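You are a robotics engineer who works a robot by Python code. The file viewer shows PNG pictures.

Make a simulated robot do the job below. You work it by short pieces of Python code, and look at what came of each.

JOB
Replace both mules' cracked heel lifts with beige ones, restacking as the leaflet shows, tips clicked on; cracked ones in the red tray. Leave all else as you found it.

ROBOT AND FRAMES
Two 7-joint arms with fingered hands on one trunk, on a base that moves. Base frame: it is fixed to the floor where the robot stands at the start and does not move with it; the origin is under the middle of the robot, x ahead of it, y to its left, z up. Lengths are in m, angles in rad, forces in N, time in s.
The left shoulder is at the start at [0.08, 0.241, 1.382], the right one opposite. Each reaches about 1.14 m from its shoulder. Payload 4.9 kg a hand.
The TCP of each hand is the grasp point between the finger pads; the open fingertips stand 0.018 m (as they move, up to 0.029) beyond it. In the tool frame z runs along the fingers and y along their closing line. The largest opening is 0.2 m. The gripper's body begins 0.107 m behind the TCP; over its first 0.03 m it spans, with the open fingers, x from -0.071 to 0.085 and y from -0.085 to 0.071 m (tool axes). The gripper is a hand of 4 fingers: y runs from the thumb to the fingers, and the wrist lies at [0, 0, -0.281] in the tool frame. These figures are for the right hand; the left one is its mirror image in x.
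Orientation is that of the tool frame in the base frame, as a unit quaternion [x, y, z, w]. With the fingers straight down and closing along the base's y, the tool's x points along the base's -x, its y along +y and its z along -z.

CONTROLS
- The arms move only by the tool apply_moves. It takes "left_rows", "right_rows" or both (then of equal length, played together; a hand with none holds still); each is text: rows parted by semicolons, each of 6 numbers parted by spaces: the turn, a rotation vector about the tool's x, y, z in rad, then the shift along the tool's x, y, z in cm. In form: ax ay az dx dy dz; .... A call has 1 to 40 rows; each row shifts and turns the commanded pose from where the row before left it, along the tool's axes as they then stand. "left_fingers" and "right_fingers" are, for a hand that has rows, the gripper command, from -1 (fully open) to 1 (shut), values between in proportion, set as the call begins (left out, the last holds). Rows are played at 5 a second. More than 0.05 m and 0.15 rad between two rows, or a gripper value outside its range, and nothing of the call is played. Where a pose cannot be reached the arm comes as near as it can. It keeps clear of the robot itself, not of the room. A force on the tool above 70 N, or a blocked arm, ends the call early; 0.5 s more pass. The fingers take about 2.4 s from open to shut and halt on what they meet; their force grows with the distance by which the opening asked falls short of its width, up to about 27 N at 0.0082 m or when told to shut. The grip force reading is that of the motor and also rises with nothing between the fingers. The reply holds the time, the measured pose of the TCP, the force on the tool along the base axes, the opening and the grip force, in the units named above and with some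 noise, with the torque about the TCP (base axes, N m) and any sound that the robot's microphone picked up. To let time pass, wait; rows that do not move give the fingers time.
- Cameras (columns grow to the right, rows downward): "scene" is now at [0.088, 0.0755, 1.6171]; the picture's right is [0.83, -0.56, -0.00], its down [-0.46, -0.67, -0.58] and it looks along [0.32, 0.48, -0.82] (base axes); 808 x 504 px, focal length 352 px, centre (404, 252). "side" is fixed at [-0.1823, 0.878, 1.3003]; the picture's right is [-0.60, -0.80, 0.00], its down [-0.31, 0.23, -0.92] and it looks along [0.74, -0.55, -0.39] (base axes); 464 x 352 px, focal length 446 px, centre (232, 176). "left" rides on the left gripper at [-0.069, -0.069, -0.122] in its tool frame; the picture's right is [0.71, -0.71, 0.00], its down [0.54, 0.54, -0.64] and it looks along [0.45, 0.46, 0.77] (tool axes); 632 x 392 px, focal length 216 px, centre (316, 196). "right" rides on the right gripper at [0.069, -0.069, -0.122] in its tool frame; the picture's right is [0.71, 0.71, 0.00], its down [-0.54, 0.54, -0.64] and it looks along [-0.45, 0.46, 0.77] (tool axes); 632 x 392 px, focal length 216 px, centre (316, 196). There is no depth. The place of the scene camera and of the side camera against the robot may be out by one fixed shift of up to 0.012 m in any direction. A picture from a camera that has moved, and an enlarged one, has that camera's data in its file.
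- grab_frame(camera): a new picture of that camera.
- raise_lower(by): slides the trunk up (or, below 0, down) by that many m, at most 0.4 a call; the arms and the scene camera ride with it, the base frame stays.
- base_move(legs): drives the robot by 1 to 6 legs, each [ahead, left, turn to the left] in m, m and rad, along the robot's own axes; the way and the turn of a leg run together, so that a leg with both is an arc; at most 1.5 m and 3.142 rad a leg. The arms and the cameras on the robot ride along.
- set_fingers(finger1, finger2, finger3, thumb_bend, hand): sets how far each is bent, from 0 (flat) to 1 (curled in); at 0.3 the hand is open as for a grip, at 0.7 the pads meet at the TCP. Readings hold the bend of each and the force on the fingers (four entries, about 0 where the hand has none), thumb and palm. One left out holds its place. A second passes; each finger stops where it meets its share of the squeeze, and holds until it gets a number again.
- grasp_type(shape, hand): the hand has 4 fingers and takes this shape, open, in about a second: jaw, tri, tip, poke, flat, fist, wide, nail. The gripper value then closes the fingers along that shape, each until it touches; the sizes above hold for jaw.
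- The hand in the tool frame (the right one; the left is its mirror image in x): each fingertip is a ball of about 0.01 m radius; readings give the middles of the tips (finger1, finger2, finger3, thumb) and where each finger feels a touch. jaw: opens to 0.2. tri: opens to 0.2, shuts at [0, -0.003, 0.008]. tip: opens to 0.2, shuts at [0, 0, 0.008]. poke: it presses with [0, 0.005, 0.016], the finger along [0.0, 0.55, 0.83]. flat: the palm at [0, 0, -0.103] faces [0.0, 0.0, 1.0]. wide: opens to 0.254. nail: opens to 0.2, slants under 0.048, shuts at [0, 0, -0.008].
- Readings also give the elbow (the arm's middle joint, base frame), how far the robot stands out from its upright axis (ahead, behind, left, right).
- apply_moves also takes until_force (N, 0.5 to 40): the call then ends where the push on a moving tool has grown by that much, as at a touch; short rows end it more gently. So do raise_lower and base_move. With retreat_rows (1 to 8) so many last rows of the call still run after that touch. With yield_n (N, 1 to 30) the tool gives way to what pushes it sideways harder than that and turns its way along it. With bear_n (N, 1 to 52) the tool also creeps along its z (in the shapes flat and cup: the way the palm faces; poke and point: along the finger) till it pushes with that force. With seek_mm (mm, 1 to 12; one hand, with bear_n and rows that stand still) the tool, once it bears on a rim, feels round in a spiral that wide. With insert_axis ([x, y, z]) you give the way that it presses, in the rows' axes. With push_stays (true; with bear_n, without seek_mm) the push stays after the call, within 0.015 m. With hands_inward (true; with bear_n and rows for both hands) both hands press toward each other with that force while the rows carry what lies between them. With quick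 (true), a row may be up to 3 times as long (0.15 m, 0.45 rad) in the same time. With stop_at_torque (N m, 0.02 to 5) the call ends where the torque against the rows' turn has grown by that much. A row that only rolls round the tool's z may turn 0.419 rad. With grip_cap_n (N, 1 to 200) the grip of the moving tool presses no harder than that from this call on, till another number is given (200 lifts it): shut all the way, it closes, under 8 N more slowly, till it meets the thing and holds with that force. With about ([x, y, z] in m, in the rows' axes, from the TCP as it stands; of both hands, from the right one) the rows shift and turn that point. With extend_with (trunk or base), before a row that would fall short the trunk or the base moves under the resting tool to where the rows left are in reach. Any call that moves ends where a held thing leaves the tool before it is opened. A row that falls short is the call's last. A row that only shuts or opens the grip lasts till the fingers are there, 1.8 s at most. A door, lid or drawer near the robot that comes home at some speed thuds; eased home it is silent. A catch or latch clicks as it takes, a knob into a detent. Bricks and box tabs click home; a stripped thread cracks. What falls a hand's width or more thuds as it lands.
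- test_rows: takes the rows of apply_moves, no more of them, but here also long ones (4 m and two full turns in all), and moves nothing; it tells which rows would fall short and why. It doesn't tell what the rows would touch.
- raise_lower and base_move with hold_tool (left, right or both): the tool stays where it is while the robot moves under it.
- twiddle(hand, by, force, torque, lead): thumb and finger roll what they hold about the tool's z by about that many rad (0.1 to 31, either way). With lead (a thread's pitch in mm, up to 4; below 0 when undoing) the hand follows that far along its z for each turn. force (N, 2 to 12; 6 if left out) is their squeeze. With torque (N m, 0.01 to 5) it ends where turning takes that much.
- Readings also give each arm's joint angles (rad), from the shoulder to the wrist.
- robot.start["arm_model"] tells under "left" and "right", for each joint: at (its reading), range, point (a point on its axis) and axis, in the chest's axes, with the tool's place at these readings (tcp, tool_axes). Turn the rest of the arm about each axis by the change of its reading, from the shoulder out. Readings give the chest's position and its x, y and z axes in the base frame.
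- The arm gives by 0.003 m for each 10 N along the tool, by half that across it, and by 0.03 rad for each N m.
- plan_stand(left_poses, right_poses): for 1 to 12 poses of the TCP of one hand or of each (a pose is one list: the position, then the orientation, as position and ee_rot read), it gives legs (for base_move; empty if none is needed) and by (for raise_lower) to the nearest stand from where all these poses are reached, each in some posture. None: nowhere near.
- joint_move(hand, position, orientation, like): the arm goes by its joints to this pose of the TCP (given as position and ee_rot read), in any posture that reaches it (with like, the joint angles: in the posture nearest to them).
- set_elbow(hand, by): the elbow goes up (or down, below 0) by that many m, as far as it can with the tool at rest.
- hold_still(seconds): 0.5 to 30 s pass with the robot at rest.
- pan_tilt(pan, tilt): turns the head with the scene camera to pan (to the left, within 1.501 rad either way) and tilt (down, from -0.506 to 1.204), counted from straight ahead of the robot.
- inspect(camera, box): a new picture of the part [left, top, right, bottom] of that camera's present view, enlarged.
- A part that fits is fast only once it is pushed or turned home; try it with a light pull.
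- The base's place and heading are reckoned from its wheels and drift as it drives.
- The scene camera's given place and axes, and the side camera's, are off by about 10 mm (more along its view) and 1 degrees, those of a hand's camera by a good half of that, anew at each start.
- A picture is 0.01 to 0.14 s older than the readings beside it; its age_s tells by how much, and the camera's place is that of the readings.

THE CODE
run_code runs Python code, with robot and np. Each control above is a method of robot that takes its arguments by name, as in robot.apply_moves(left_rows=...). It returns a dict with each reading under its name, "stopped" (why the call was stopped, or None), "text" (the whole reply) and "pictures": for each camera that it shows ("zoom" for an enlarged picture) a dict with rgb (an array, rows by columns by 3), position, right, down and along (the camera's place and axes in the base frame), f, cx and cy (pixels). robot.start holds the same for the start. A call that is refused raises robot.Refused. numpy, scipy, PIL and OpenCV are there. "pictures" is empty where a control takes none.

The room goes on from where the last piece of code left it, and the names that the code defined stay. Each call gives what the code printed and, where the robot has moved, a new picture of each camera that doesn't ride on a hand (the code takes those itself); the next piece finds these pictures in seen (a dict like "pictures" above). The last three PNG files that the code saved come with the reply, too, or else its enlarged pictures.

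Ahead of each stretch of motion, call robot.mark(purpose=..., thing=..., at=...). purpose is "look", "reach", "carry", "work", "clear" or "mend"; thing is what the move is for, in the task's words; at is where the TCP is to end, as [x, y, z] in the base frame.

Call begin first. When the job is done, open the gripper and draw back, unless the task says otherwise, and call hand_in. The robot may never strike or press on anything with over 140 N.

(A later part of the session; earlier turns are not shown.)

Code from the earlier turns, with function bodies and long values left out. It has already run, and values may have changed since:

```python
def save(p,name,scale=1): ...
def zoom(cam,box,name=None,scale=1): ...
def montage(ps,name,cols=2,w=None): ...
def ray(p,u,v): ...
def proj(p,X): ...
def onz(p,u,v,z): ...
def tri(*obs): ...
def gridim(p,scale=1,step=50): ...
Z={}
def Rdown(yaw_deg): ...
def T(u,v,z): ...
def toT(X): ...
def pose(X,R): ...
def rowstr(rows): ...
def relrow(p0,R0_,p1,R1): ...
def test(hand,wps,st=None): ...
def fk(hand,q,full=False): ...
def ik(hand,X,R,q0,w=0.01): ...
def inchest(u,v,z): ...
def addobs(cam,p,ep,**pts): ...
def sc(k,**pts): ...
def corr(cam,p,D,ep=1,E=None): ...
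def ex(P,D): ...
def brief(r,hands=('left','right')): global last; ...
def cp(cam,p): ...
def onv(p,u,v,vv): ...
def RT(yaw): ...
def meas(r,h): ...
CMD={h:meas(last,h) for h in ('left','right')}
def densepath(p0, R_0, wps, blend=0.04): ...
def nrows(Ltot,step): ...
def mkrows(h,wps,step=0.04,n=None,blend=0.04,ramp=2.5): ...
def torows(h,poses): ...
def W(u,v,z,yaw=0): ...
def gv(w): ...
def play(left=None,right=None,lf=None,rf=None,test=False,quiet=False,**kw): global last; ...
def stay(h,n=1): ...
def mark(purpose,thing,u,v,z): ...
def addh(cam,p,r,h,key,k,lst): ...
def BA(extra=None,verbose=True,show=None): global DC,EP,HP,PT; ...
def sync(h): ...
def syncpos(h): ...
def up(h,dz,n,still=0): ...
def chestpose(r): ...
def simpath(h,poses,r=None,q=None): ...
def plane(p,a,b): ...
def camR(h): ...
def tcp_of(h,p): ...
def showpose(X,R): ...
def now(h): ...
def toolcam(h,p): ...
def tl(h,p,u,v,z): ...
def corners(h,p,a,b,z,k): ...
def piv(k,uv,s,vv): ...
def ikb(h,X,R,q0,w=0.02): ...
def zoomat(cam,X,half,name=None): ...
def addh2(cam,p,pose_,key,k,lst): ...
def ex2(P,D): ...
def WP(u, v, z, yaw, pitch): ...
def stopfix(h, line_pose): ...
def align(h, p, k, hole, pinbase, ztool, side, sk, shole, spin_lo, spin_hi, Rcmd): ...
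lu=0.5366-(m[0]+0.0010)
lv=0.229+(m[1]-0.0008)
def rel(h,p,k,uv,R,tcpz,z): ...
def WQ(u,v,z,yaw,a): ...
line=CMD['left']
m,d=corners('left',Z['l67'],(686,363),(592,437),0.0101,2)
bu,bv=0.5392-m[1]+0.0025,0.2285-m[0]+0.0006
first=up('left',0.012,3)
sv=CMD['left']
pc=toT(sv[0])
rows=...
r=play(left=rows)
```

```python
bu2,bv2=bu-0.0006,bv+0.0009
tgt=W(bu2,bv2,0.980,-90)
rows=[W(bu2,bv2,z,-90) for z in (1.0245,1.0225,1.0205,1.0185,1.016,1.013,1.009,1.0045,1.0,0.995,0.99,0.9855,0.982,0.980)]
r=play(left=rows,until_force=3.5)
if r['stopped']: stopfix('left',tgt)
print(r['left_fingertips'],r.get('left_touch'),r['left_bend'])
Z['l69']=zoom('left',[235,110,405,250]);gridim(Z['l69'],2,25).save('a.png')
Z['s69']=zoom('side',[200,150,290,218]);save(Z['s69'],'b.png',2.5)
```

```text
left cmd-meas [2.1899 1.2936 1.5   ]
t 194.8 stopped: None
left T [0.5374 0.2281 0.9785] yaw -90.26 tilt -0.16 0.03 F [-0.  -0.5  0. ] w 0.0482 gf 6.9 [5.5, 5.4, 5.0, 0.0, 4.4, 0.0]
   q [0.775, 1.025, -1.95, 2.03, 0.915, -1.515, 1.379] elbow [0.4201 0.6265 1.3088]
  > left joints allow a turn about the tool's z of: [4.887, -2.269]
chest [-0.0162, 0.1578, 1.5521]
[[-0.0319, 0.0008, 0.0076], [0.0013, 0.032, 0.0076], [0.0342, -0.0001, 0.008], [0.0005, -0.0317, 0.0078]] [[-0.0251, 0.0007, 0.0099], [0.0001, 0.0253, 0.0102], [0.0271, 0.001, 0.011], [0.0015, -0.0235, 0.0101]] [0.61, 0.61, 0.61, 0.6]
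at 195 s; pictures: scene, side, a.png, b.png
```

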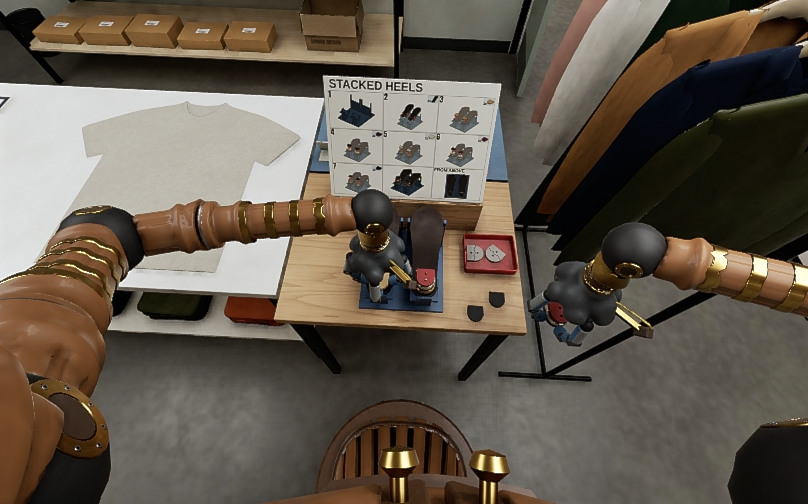

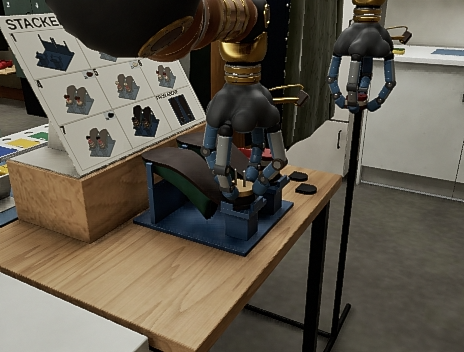

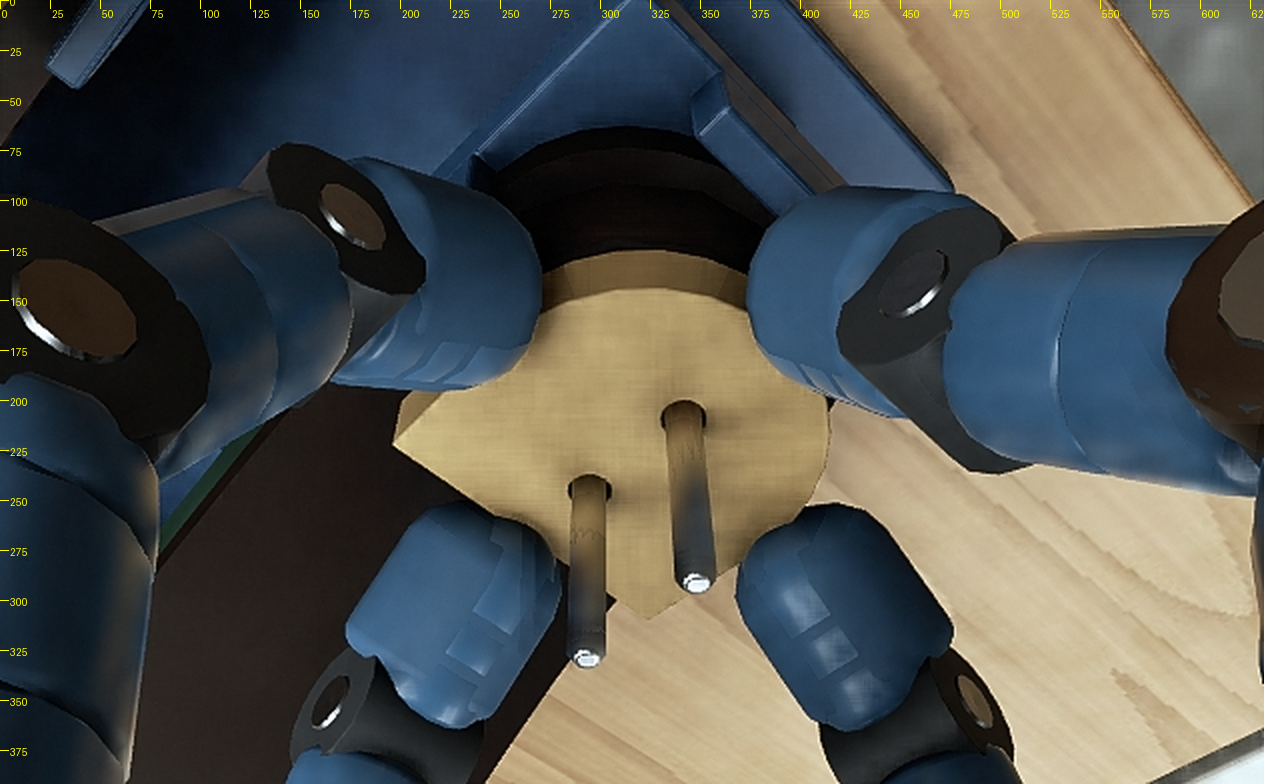

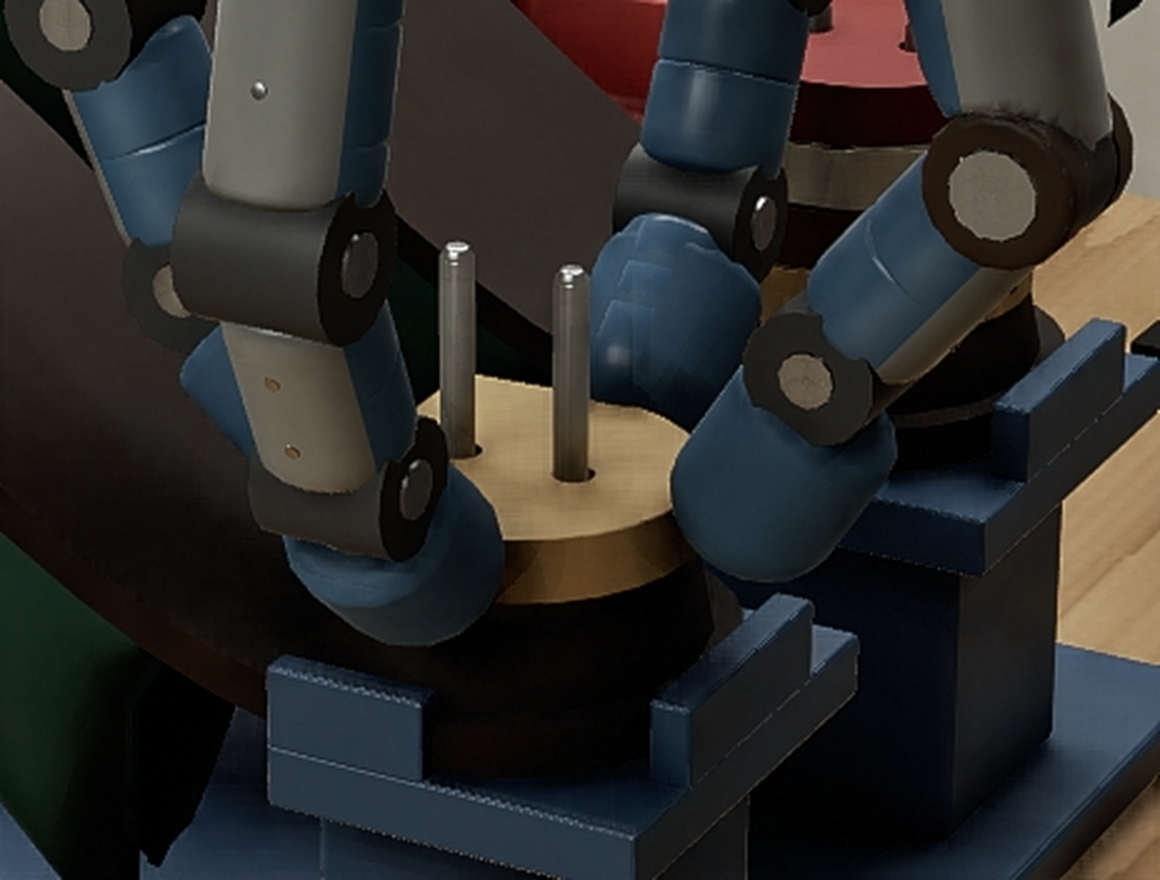

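```python
mark('clear',"beige heel lift",0.60,0.47,1.06)
r=play(left=stay('left',3),lf=gv(0.060),grip_cap_n=8)
print(r['left_fingertips'],r.get('left_touch'))
Lr=mkrows('left',[W(bu2,bv2,1.045,-90),W(0.60,0.47,1.06,-90)],step=0.035,blend=0.03)
Rr=mkrows('right',[W(0.50,0.0,1.055,0),W(lu,lv,1.055,0),W(lu,lv,1.0205,0)],step=0.035,blend=0.03)
print(len(Lr),len(Rr))
for i in range(max(len(Lr),len(Rr))): print(toT(Lr[min(i,len(Lr)-1)][0]).round(3),toT(Rr[min(i,len(Rr)-1)][0]).round(3))
print(play(left=Lr,right=Rr,test=True))
Z['s70']=zoom('side',[200,150,290,218]);save(Z['s70'],'b.png',2.5)
```

```text
left cmd-meas [2.6445 1.0855 2.1   ]
t 196.4 stopped: None
left T [0.537  0.2283 0.9779] yaw -90.26 tilt -0.16 0.03 F [ 0.3  0.3 -0.2] w 0.059 gf 0.0 [0.1, 0.0, 0.0, 0.0, 0.1, 0.0]
   q [0.775, 1.025, -1.95, 2.028, 0.913, -1.515, 1.379] elbow [0.4233 0.6272 1.3072]
  > left joints allow a turn about the tool's z of: [4.887, -2.269]
chest [-0.0163, 0.1577, 1.5521]
[[-0.0394, -0.0003, 0.0087], [-0.0009, 0.0401, 0.0078], [0.0408, 0.0001, 0.0077], [0.0001, -0.0387, 0.008]] None
11 15
[0.54  0.229 0.988] [ 0.433 -0.162  1.05 ]
[0.54  0.229 1.01 ] [ 0.442 -0.142  1.051]
[0.542 0.241 1.041] [ 0.455 -0.11   1.052]
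[0.551 0.273 1.048] [ 0.468 -0.077  1.053]
[0.559 0.307 1.05 ] [ 0.481 -0.045  1.054]
[0.567 0.34  1.052] [ 0.494 -0.013  1.055]
[0.576 0.374 1.054] [0.503 0.021 1.055]
[0.584 0.407 1.056] [0.508 0.055 1.055]
[0.593 0.441 1.058] [0.513 0.089 1.055]
[0.598 0.462 1.059] [0.518 0.124 1.055]
[0.6  0.47 1.06] [0.524 0.158 1.055]
[0.6  0.47 1.06] [0.529 0.192 1.055]
[0.6  0.47 1.06] [0.534 0.226 1.049]
[0.6  0.47 1.06] [0.534 0.231 1.029]
[0.6  0.47 1.06] [0.534 0.231 1.02 ]
every row is in reach
left fingertips at the last pose, as now bent (base frame): [[0.365, 0.64, 1.05], [0.385, 0.692, 1.05], [0.332, 0.712, 1.05], [0.313, 0.66, 1.05]]
right fingertips at the last pose, as now bent (base frame): [[0.367, 0.42, 1.012], [0.382, 0.462, 1.012], [0.423, 0.446, 1.011], [0.407, 0.405, 1.011]]
at 196 s; pictures: scene, side, b.png
```

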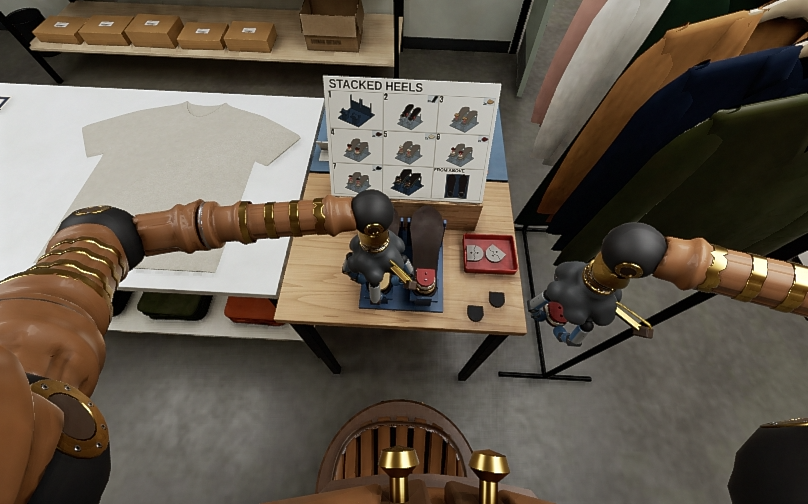

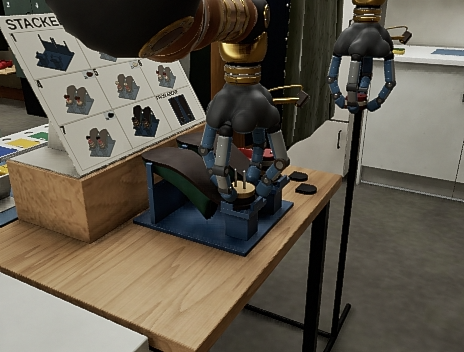

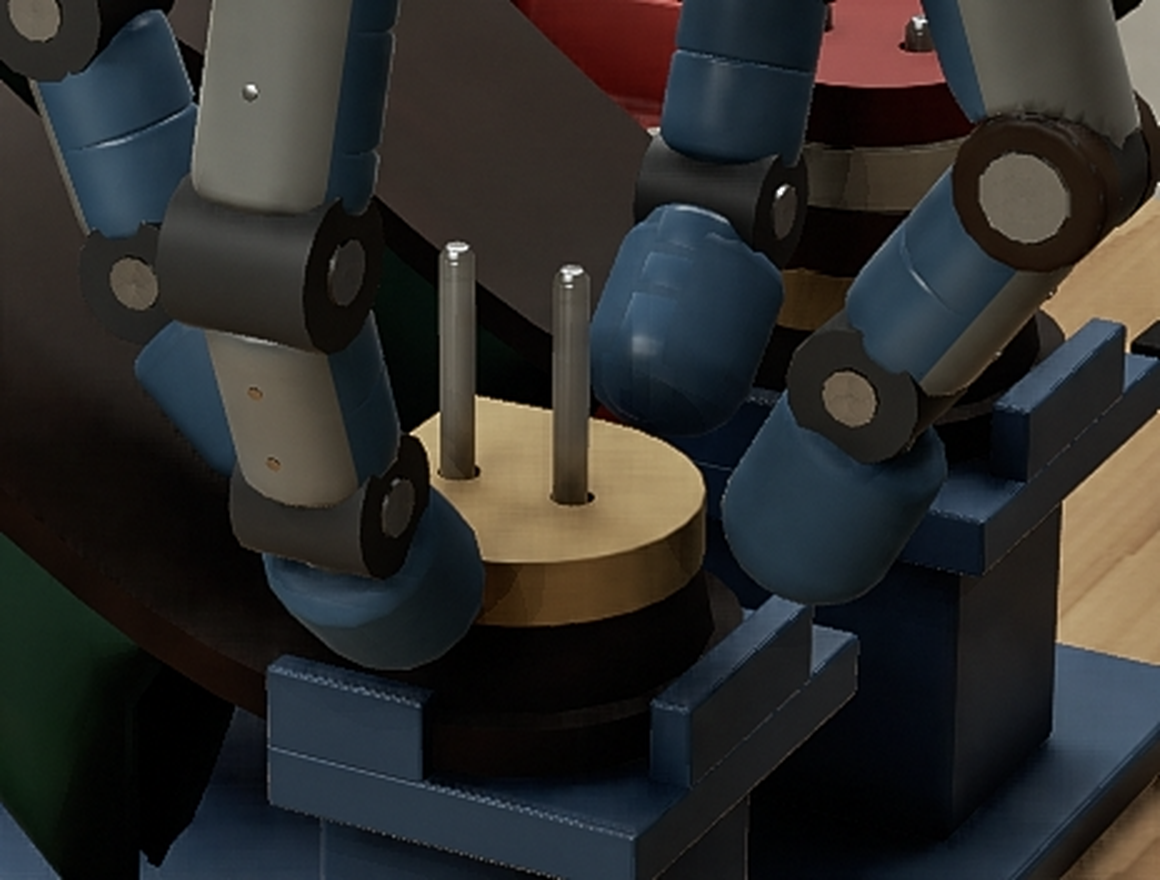

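```python
mark('carry',"left mule's brown, cream and red lifts",lu,lv,0.98)
r=play(left=Lr,right=Rr)
print(r['right_fingertips'],r.get('right_touch'))
Z['r71']=zoom('right',[235,110,405,260]);save(Z['r71'],'a.png',2.5)
Z['s71']=zoom('side',[205,133,283,192]);save(Z['s71'],'b.png',3)
```

```text
left cmd-meas [2.1756 1.6539 1.5   ]
right cmd-meas [-3.399   1.8973  0.8   ]
t 200.6 stopped: None
left T [0.5978 0.4683 1.0585] yaw -90.26 tilt -0.25 -0.03 F [-0.2 -0.8 -0.6] w 0.059 gf 0.0 [0.0, 0.0, 0.1, 0.1, 0.1, 0.0]
   q [1.199, 1.269, -1.881, 2.058, 1.152, -1.447, 0.932] elbow [0.3182 0.7707 1.4087]
right T [0.5379 0.2293 1.0197] yaw -0.23 tilt -0.02 -0.11 F [ 0.4  0.1 -0.3] w 0.0454 gf 10.1 [7.1, 9.4, 9.7, 0.1, 8.9, 0.1]
   q [0.353, 1.061, -1.763, 1.885, 1.028, -1.564, 0.016] elbow [ 0.5025 -0.1835  1.3285]
  > left joints allow a turn about the tool's z of: [4.014, -2.443]
  > right joints allow a turn about the tool's z of: [3.491, -3.142]
chest [-0.0166, 0.1631, 1.5534]
[[0.0296, -0.0001, 0.007], [0.0002, 0.0307, 0.0071], [-0.0309, -0.0013, 0.0072], [0.0006, -0.0326, 0.0081]] [[0.0227, 0.0, 0.0069], [-0.0009, 0.0238, 0.0069], [-0.0252, -0.0004, 0.0071], [-0.0013, -0.0252, 0.0078]]
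at 201 s; pictures: scene, side, a.png, b.png
```

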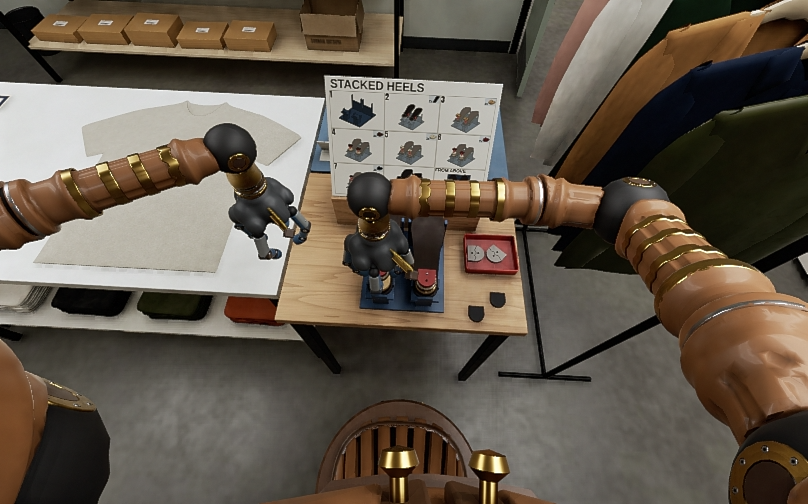

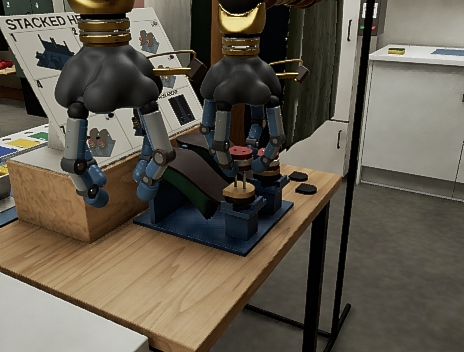

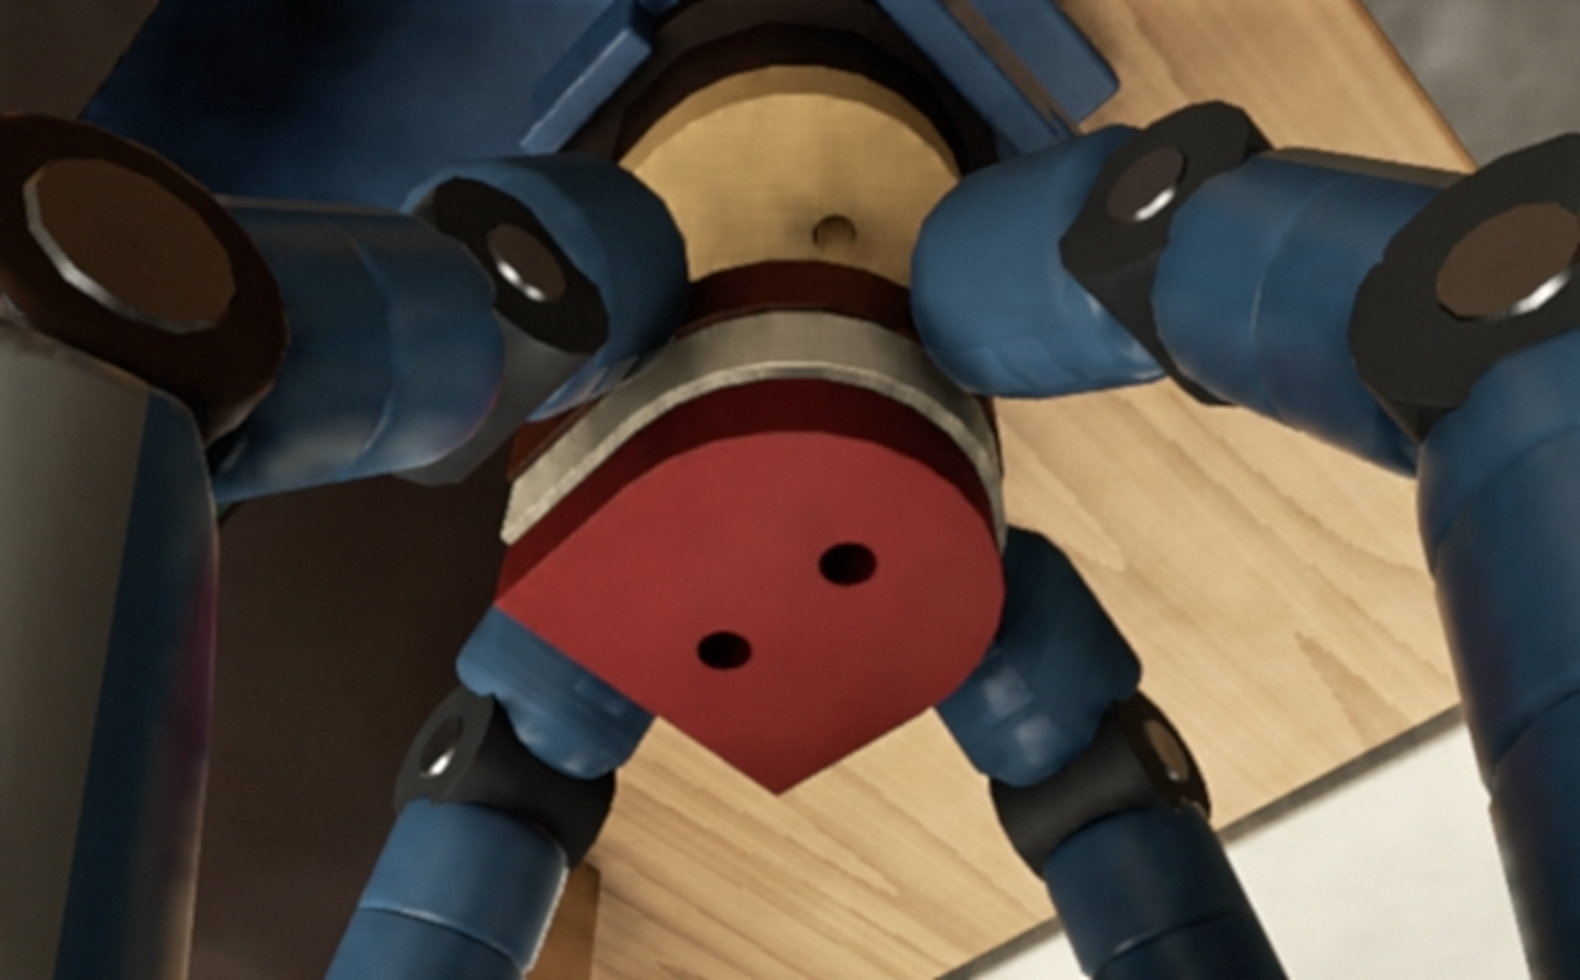

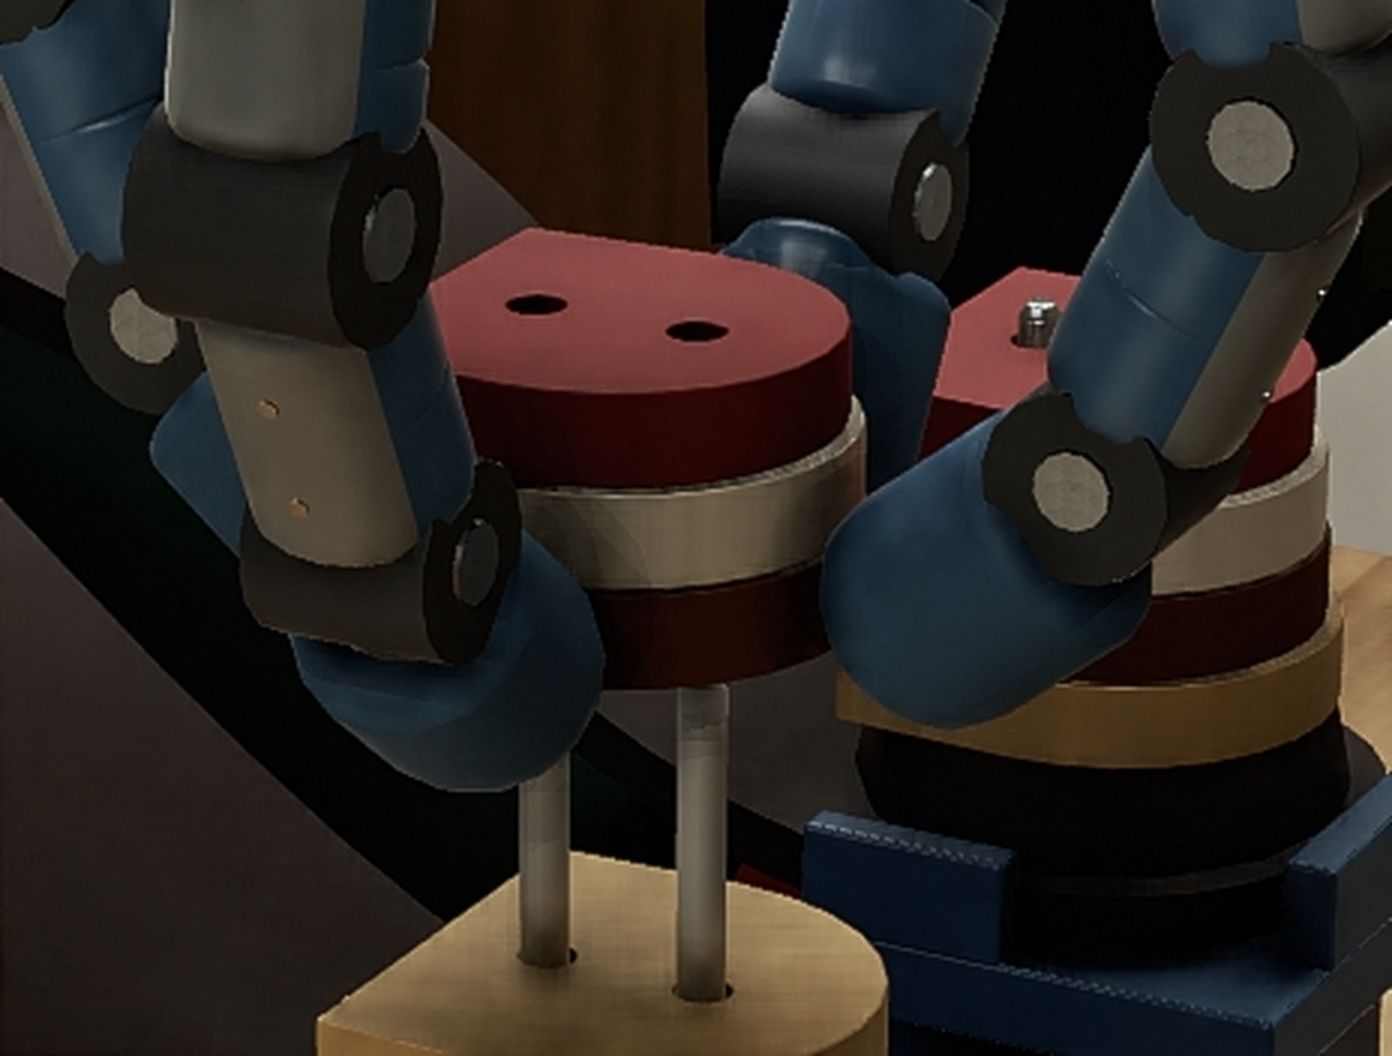

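```python
zc=1.0200
sol=align('right',Z['r71'],2.5,(847,564),(836,233),(0.9795-0.9942,zc-0.9641),Z['s71'],3,(696,331),(702,991),(704,710),CMD['right'][1])
print('ref');sol0=align('right',Z['r26'],2.5,(853,566),(828,247),(0.9795-0.9942,1.019-0.9641),Z['s37'],3,(714,342),(702,991),(704,710),CMD['right'][1])
corners('right',Z['r71'],(847,564),(724,650),-0.0147,2.5);corners('right',Z['r26'],(853,566),(729,651),-0.0147,2.5)
```

```text
hand cam error (u,v) mm [ 1.65 -0.74]  side across mm -1.13  combined [ 1.67 -0.72]
ref
hand cam error (u,v) mm [-0.53 -0.48]  side across mm 0.78  combined [-0.59 -0.54]
mid [ -1.74   0.38 -14.7 ] len 17.66 ang -178.46
mid [ -1.48   0.94 -14.7 ] len 17.64 ang -177.98
at 201 s; pictures: none, as the robot has not moved
```

```python
lu2,lv2=lu-0.0018,lv+0.0006
tgt=W(lu2,lv2,0.980,0)
rows=[W(lu2,lv2,z,0) for z in (1.0195,1.018,1.016,1.014,1.012,1.0095,1.007,1.0045,1.002,0.9995,0.997,0.9945,0.992,0.989,0.986,0.983,0.980)]
r=play(right=rows,until_force=3.5)
if r['stopped']: stopfix('right',tgt)
print(r['right_fingertips'],r.get('right_touch'))
Z['r72']=zoom('right',[235,110,405,260]);save(Z['r72'],'a.png',2)
Z['s72']=zoom('side',[200,145,290,213]);save(Z['s72'],'b.png',2.5)
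```

```text
right cmd-meas [0. 0. 0.]
t 202.3 stopped: stopped in row 6 (right hand): the force on the tool changed by as much as was asked; the commanded pose now lies on the row's line, as far along as the tool got
right T [0.5367 0.2298 1.0135] yaw -0.11 tilt -0.07 -0.34 F [ 2.   0.7 -0.1] w 0.0454 gf 10.1 [6.3, 9.4, 10.0, 0.1, 8.8, 0.0]
   q [0.349, 1.061, -1.778, 1.88, 1.023, -1.552, 0.021] elbow [ 0.5    -0.1822  1.3285]
  > right joints allow a turn about the tool's z of: [3.491, -3.142]
  > stopped in row 6 (right hand): the force on the tool changed by as much as was asked; the commanded pose now lies on the row's line, as far along as the tool got
chest [-0.0164, 0.1635, 1.5537]
[[0.0296, -0.0001, 0.007], [-0.0009, 0.0311, 0.0073], [-0.0309, -0.0013, 0.0072], [0.0006, -0.0326, 0.0081]] [[0.0226, -0.0006, 0.0069], [-0.0014, 0.0239, 0.0067], [-0.0252, -0.0013, 0.0076], [-0.0017, -0.0245, 0.0078]]
at 202 s; pictures: scene, side, a.png, b.png
```

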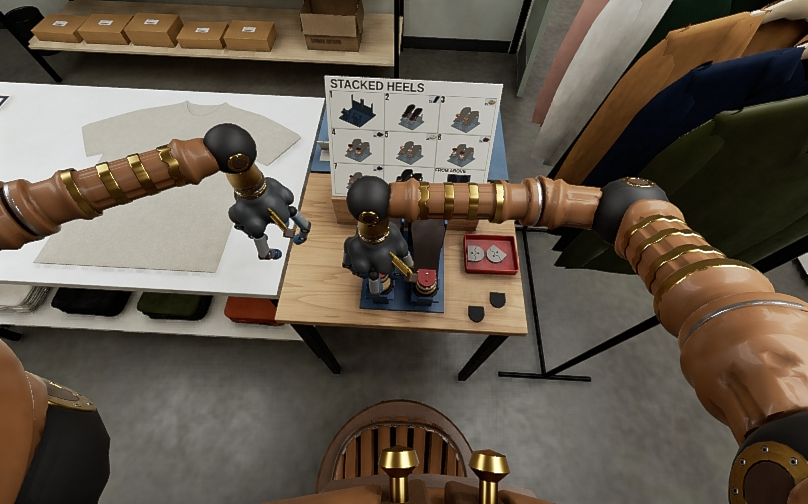

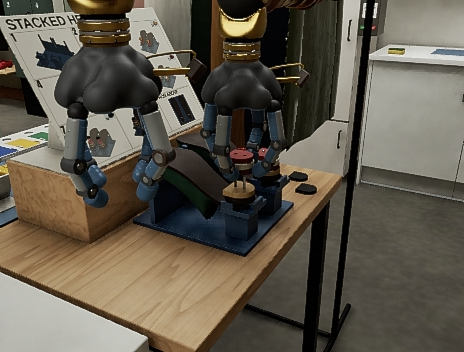

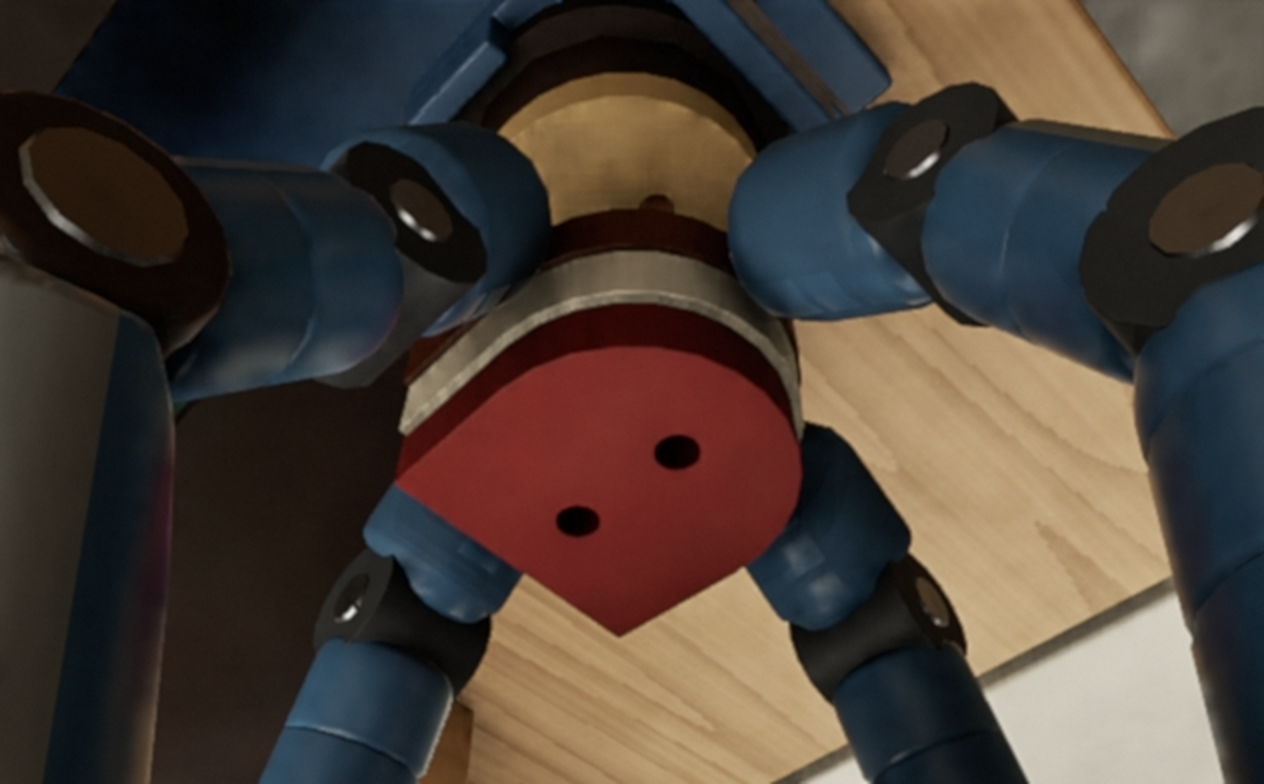

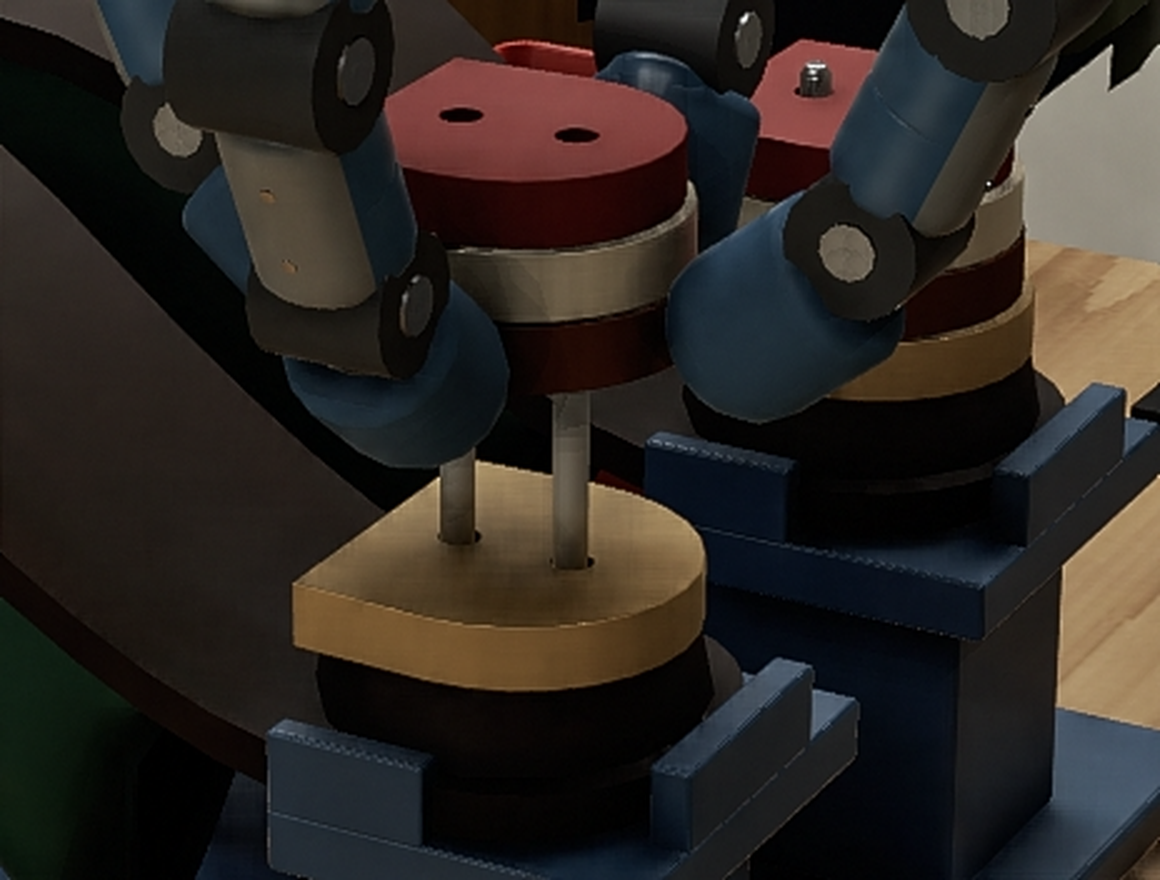

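```python
lu3,lv3=lu2+0.0008,lv2+0.0002
tgt=W(lu3,lv3,0.980,0)
rows=[W(lu3,lv3,z,0) for z in (1.0128,1.0115,1.0095,1.007,1.0045,1.002,0.9995,0.997,0.9945,0.992,0.989,0.986,0.983,0.980)]
r=play(right=rows,until_force=4.5)
if r['stopped']: stopfix('right',tgt)
print(r['right_fingertips'],r.get('right_touch'))
Z['r73']=zoom('right',[235,110,405,260]);save(Z['r73'],'a.png',2)
Z['s73']=zoom('side',[200,145,290,213]);save(Z['s73'],'b.png',2.5)
```

```text
right cmd-meas [0. 0. 0.]
t 205.1 stopped: stopped in row 11 (right hand): the force on the tool changed by as much as was asked; the commanded pose now lies on the row's line, as far along as the tool got
right T [0.5381 0.2313 0.9957] yaw -0.25 tilt 0.04 -0.36 F [-0.5 -1.8 -1.3] w 0.0457 gf 10.3 [6.8, 8.9, 9.2, 0.1, 10.0, 0.0]
   q [0.347, 1.04, -1.794, 1.847, 1.0, -1.529, 0.005] elbow [ 0.4981 -0.1807  1.3204]
  > right joints allow a turn about the tool's z of: [3.665, -3.142]
  > stopped in row 11 (right hand): the force on the tool changed by as much as was asked; the commanded pose now lies on the row's line, as far along as the tool got
chest [-0.0166, 0.1633, 1.5536]
[[0.0302, -0.0008, 0.0068], [0.0006, 0.0318, 0.0076], [-0.0298, -0.001, 0.0077], [0.0006, -0.0326, 0.0081]] [[0.0238, -0.0006, 0.0065], [-0.0004, 0.0249, 0.0074], [-0.025, -0.0014, 0.0077], [-0.0014, -0.0253, 0.0078]]
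at 205 s; pictures: scene, side, a.png, b.png
```

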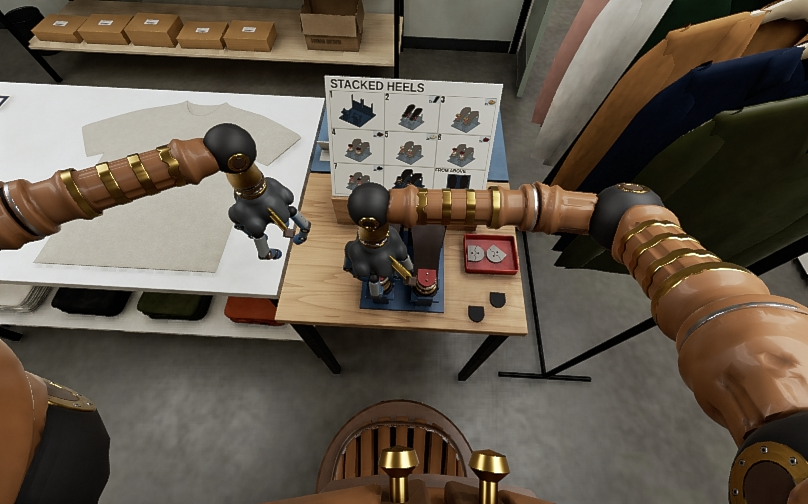

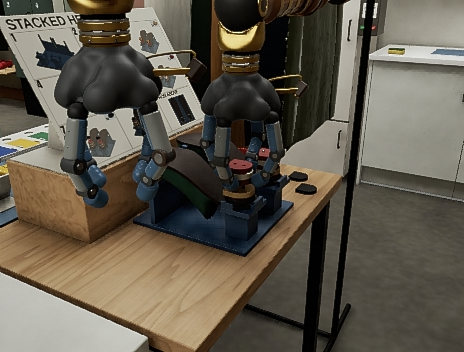

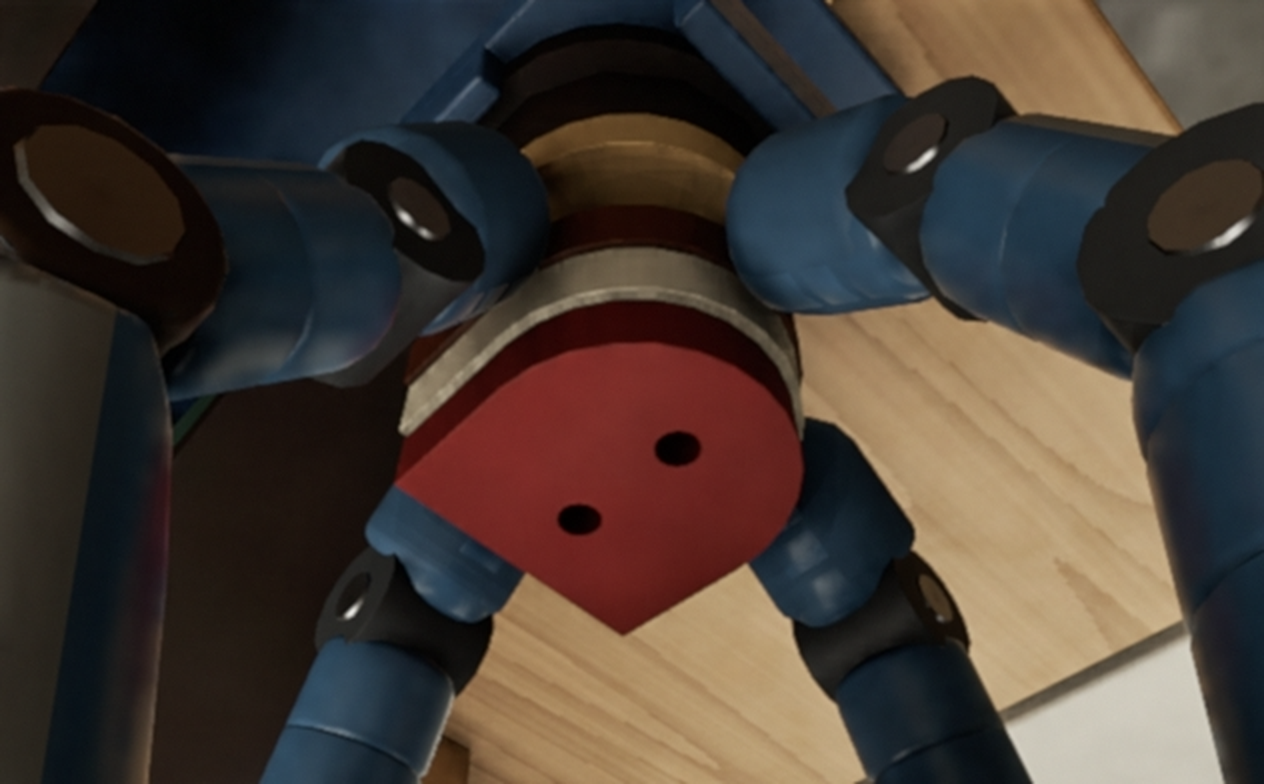

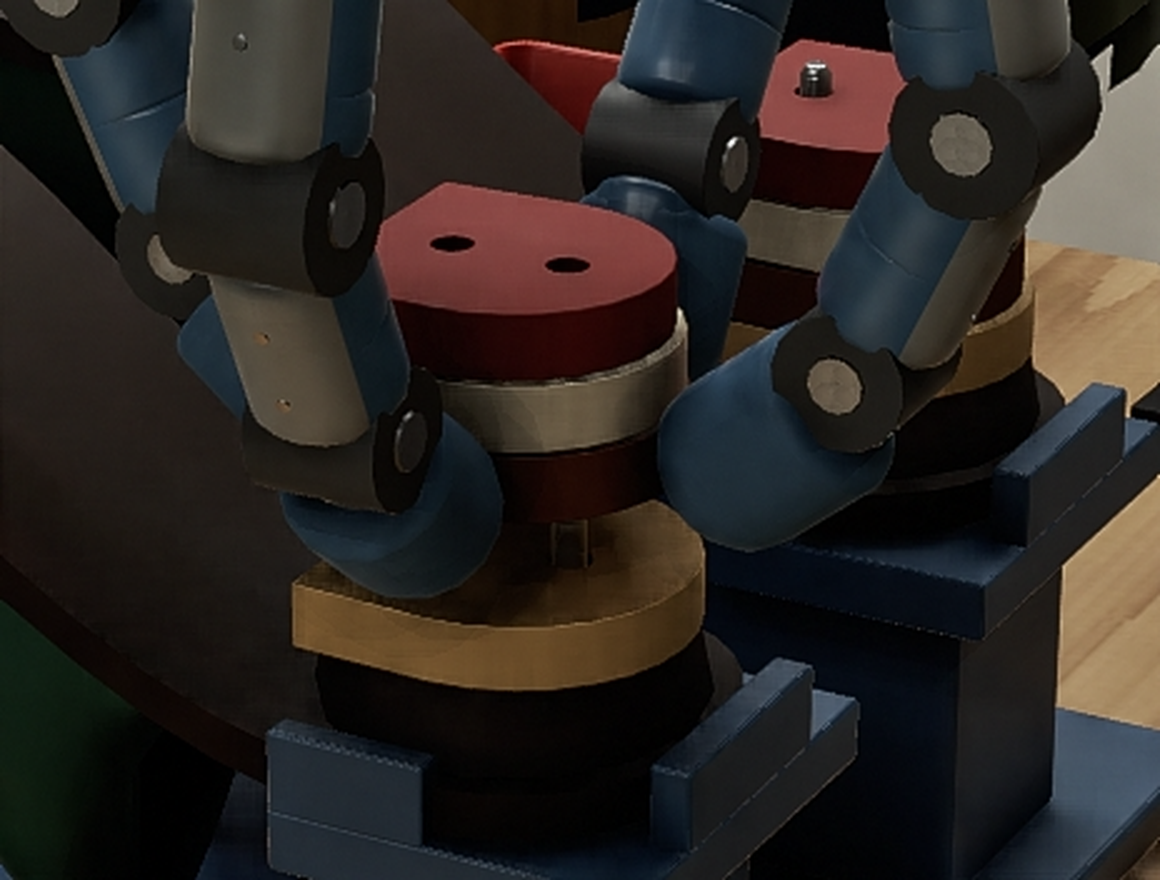

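```python
lu4,lv4=lu3-0.0002,lv3-0.0009
tgt=W(lu4,lv4,0.980,0)
rows=[W(lu4,lv4,z,0) for z in (0.9945,0.9925,0.990,0.9875,0.985,0.9825,0.980)]
r=play(right=rows,until_force=5)
if r['stopped']: stopfix('right',tgt)
print(r['right_fingertips'],r.get('right_touch'))
Z['r74']=zoom('right',[235,110,405,260]);save(Z['r74'],'a.png',2)
Z['s74']=zoom('side',[200,145,290,213]);save(Z['s74'],'b.png',2.5)
```

```text
right cmd-meas [-3.9811  0.7445  0.5   ]
t 206.8 stopped: None
right T [0.5373 0.2304 0.9795] yaw -0.11 tilt -0.07 -0.34 F [0.3 0.6 1.9] w 0.0441 gf 10.2 [6.3, 9.2, 8.8, 0.0, 9.8, 0.1]
   q [0.351, 1.025, -1.81, 1.826, 0.981, -1.508, -0.007] elbow [ 0.4945 -0.1804  1.3143]
  > right joints allow a turn about the tool's z of: [3.665, -3.142]
chest [-0.0169, 0.1631, 1.5538]
[[0.0302, 0.0004, 0.0066], [-0.0006, 0.0323, 0.0081], [-0.0298, -0.001, 0.0077], [0.0006, -0.0326, 0.0081]] [[0.0227, 0.0001, 0.007], [-0.0016, 0.0253, 0.008], [-0.0251, -0.001, 0.0082], [-0.0009, -0.024, 0.0077]]
at 207 s; pictures: scene, side, a.png, b.png
```

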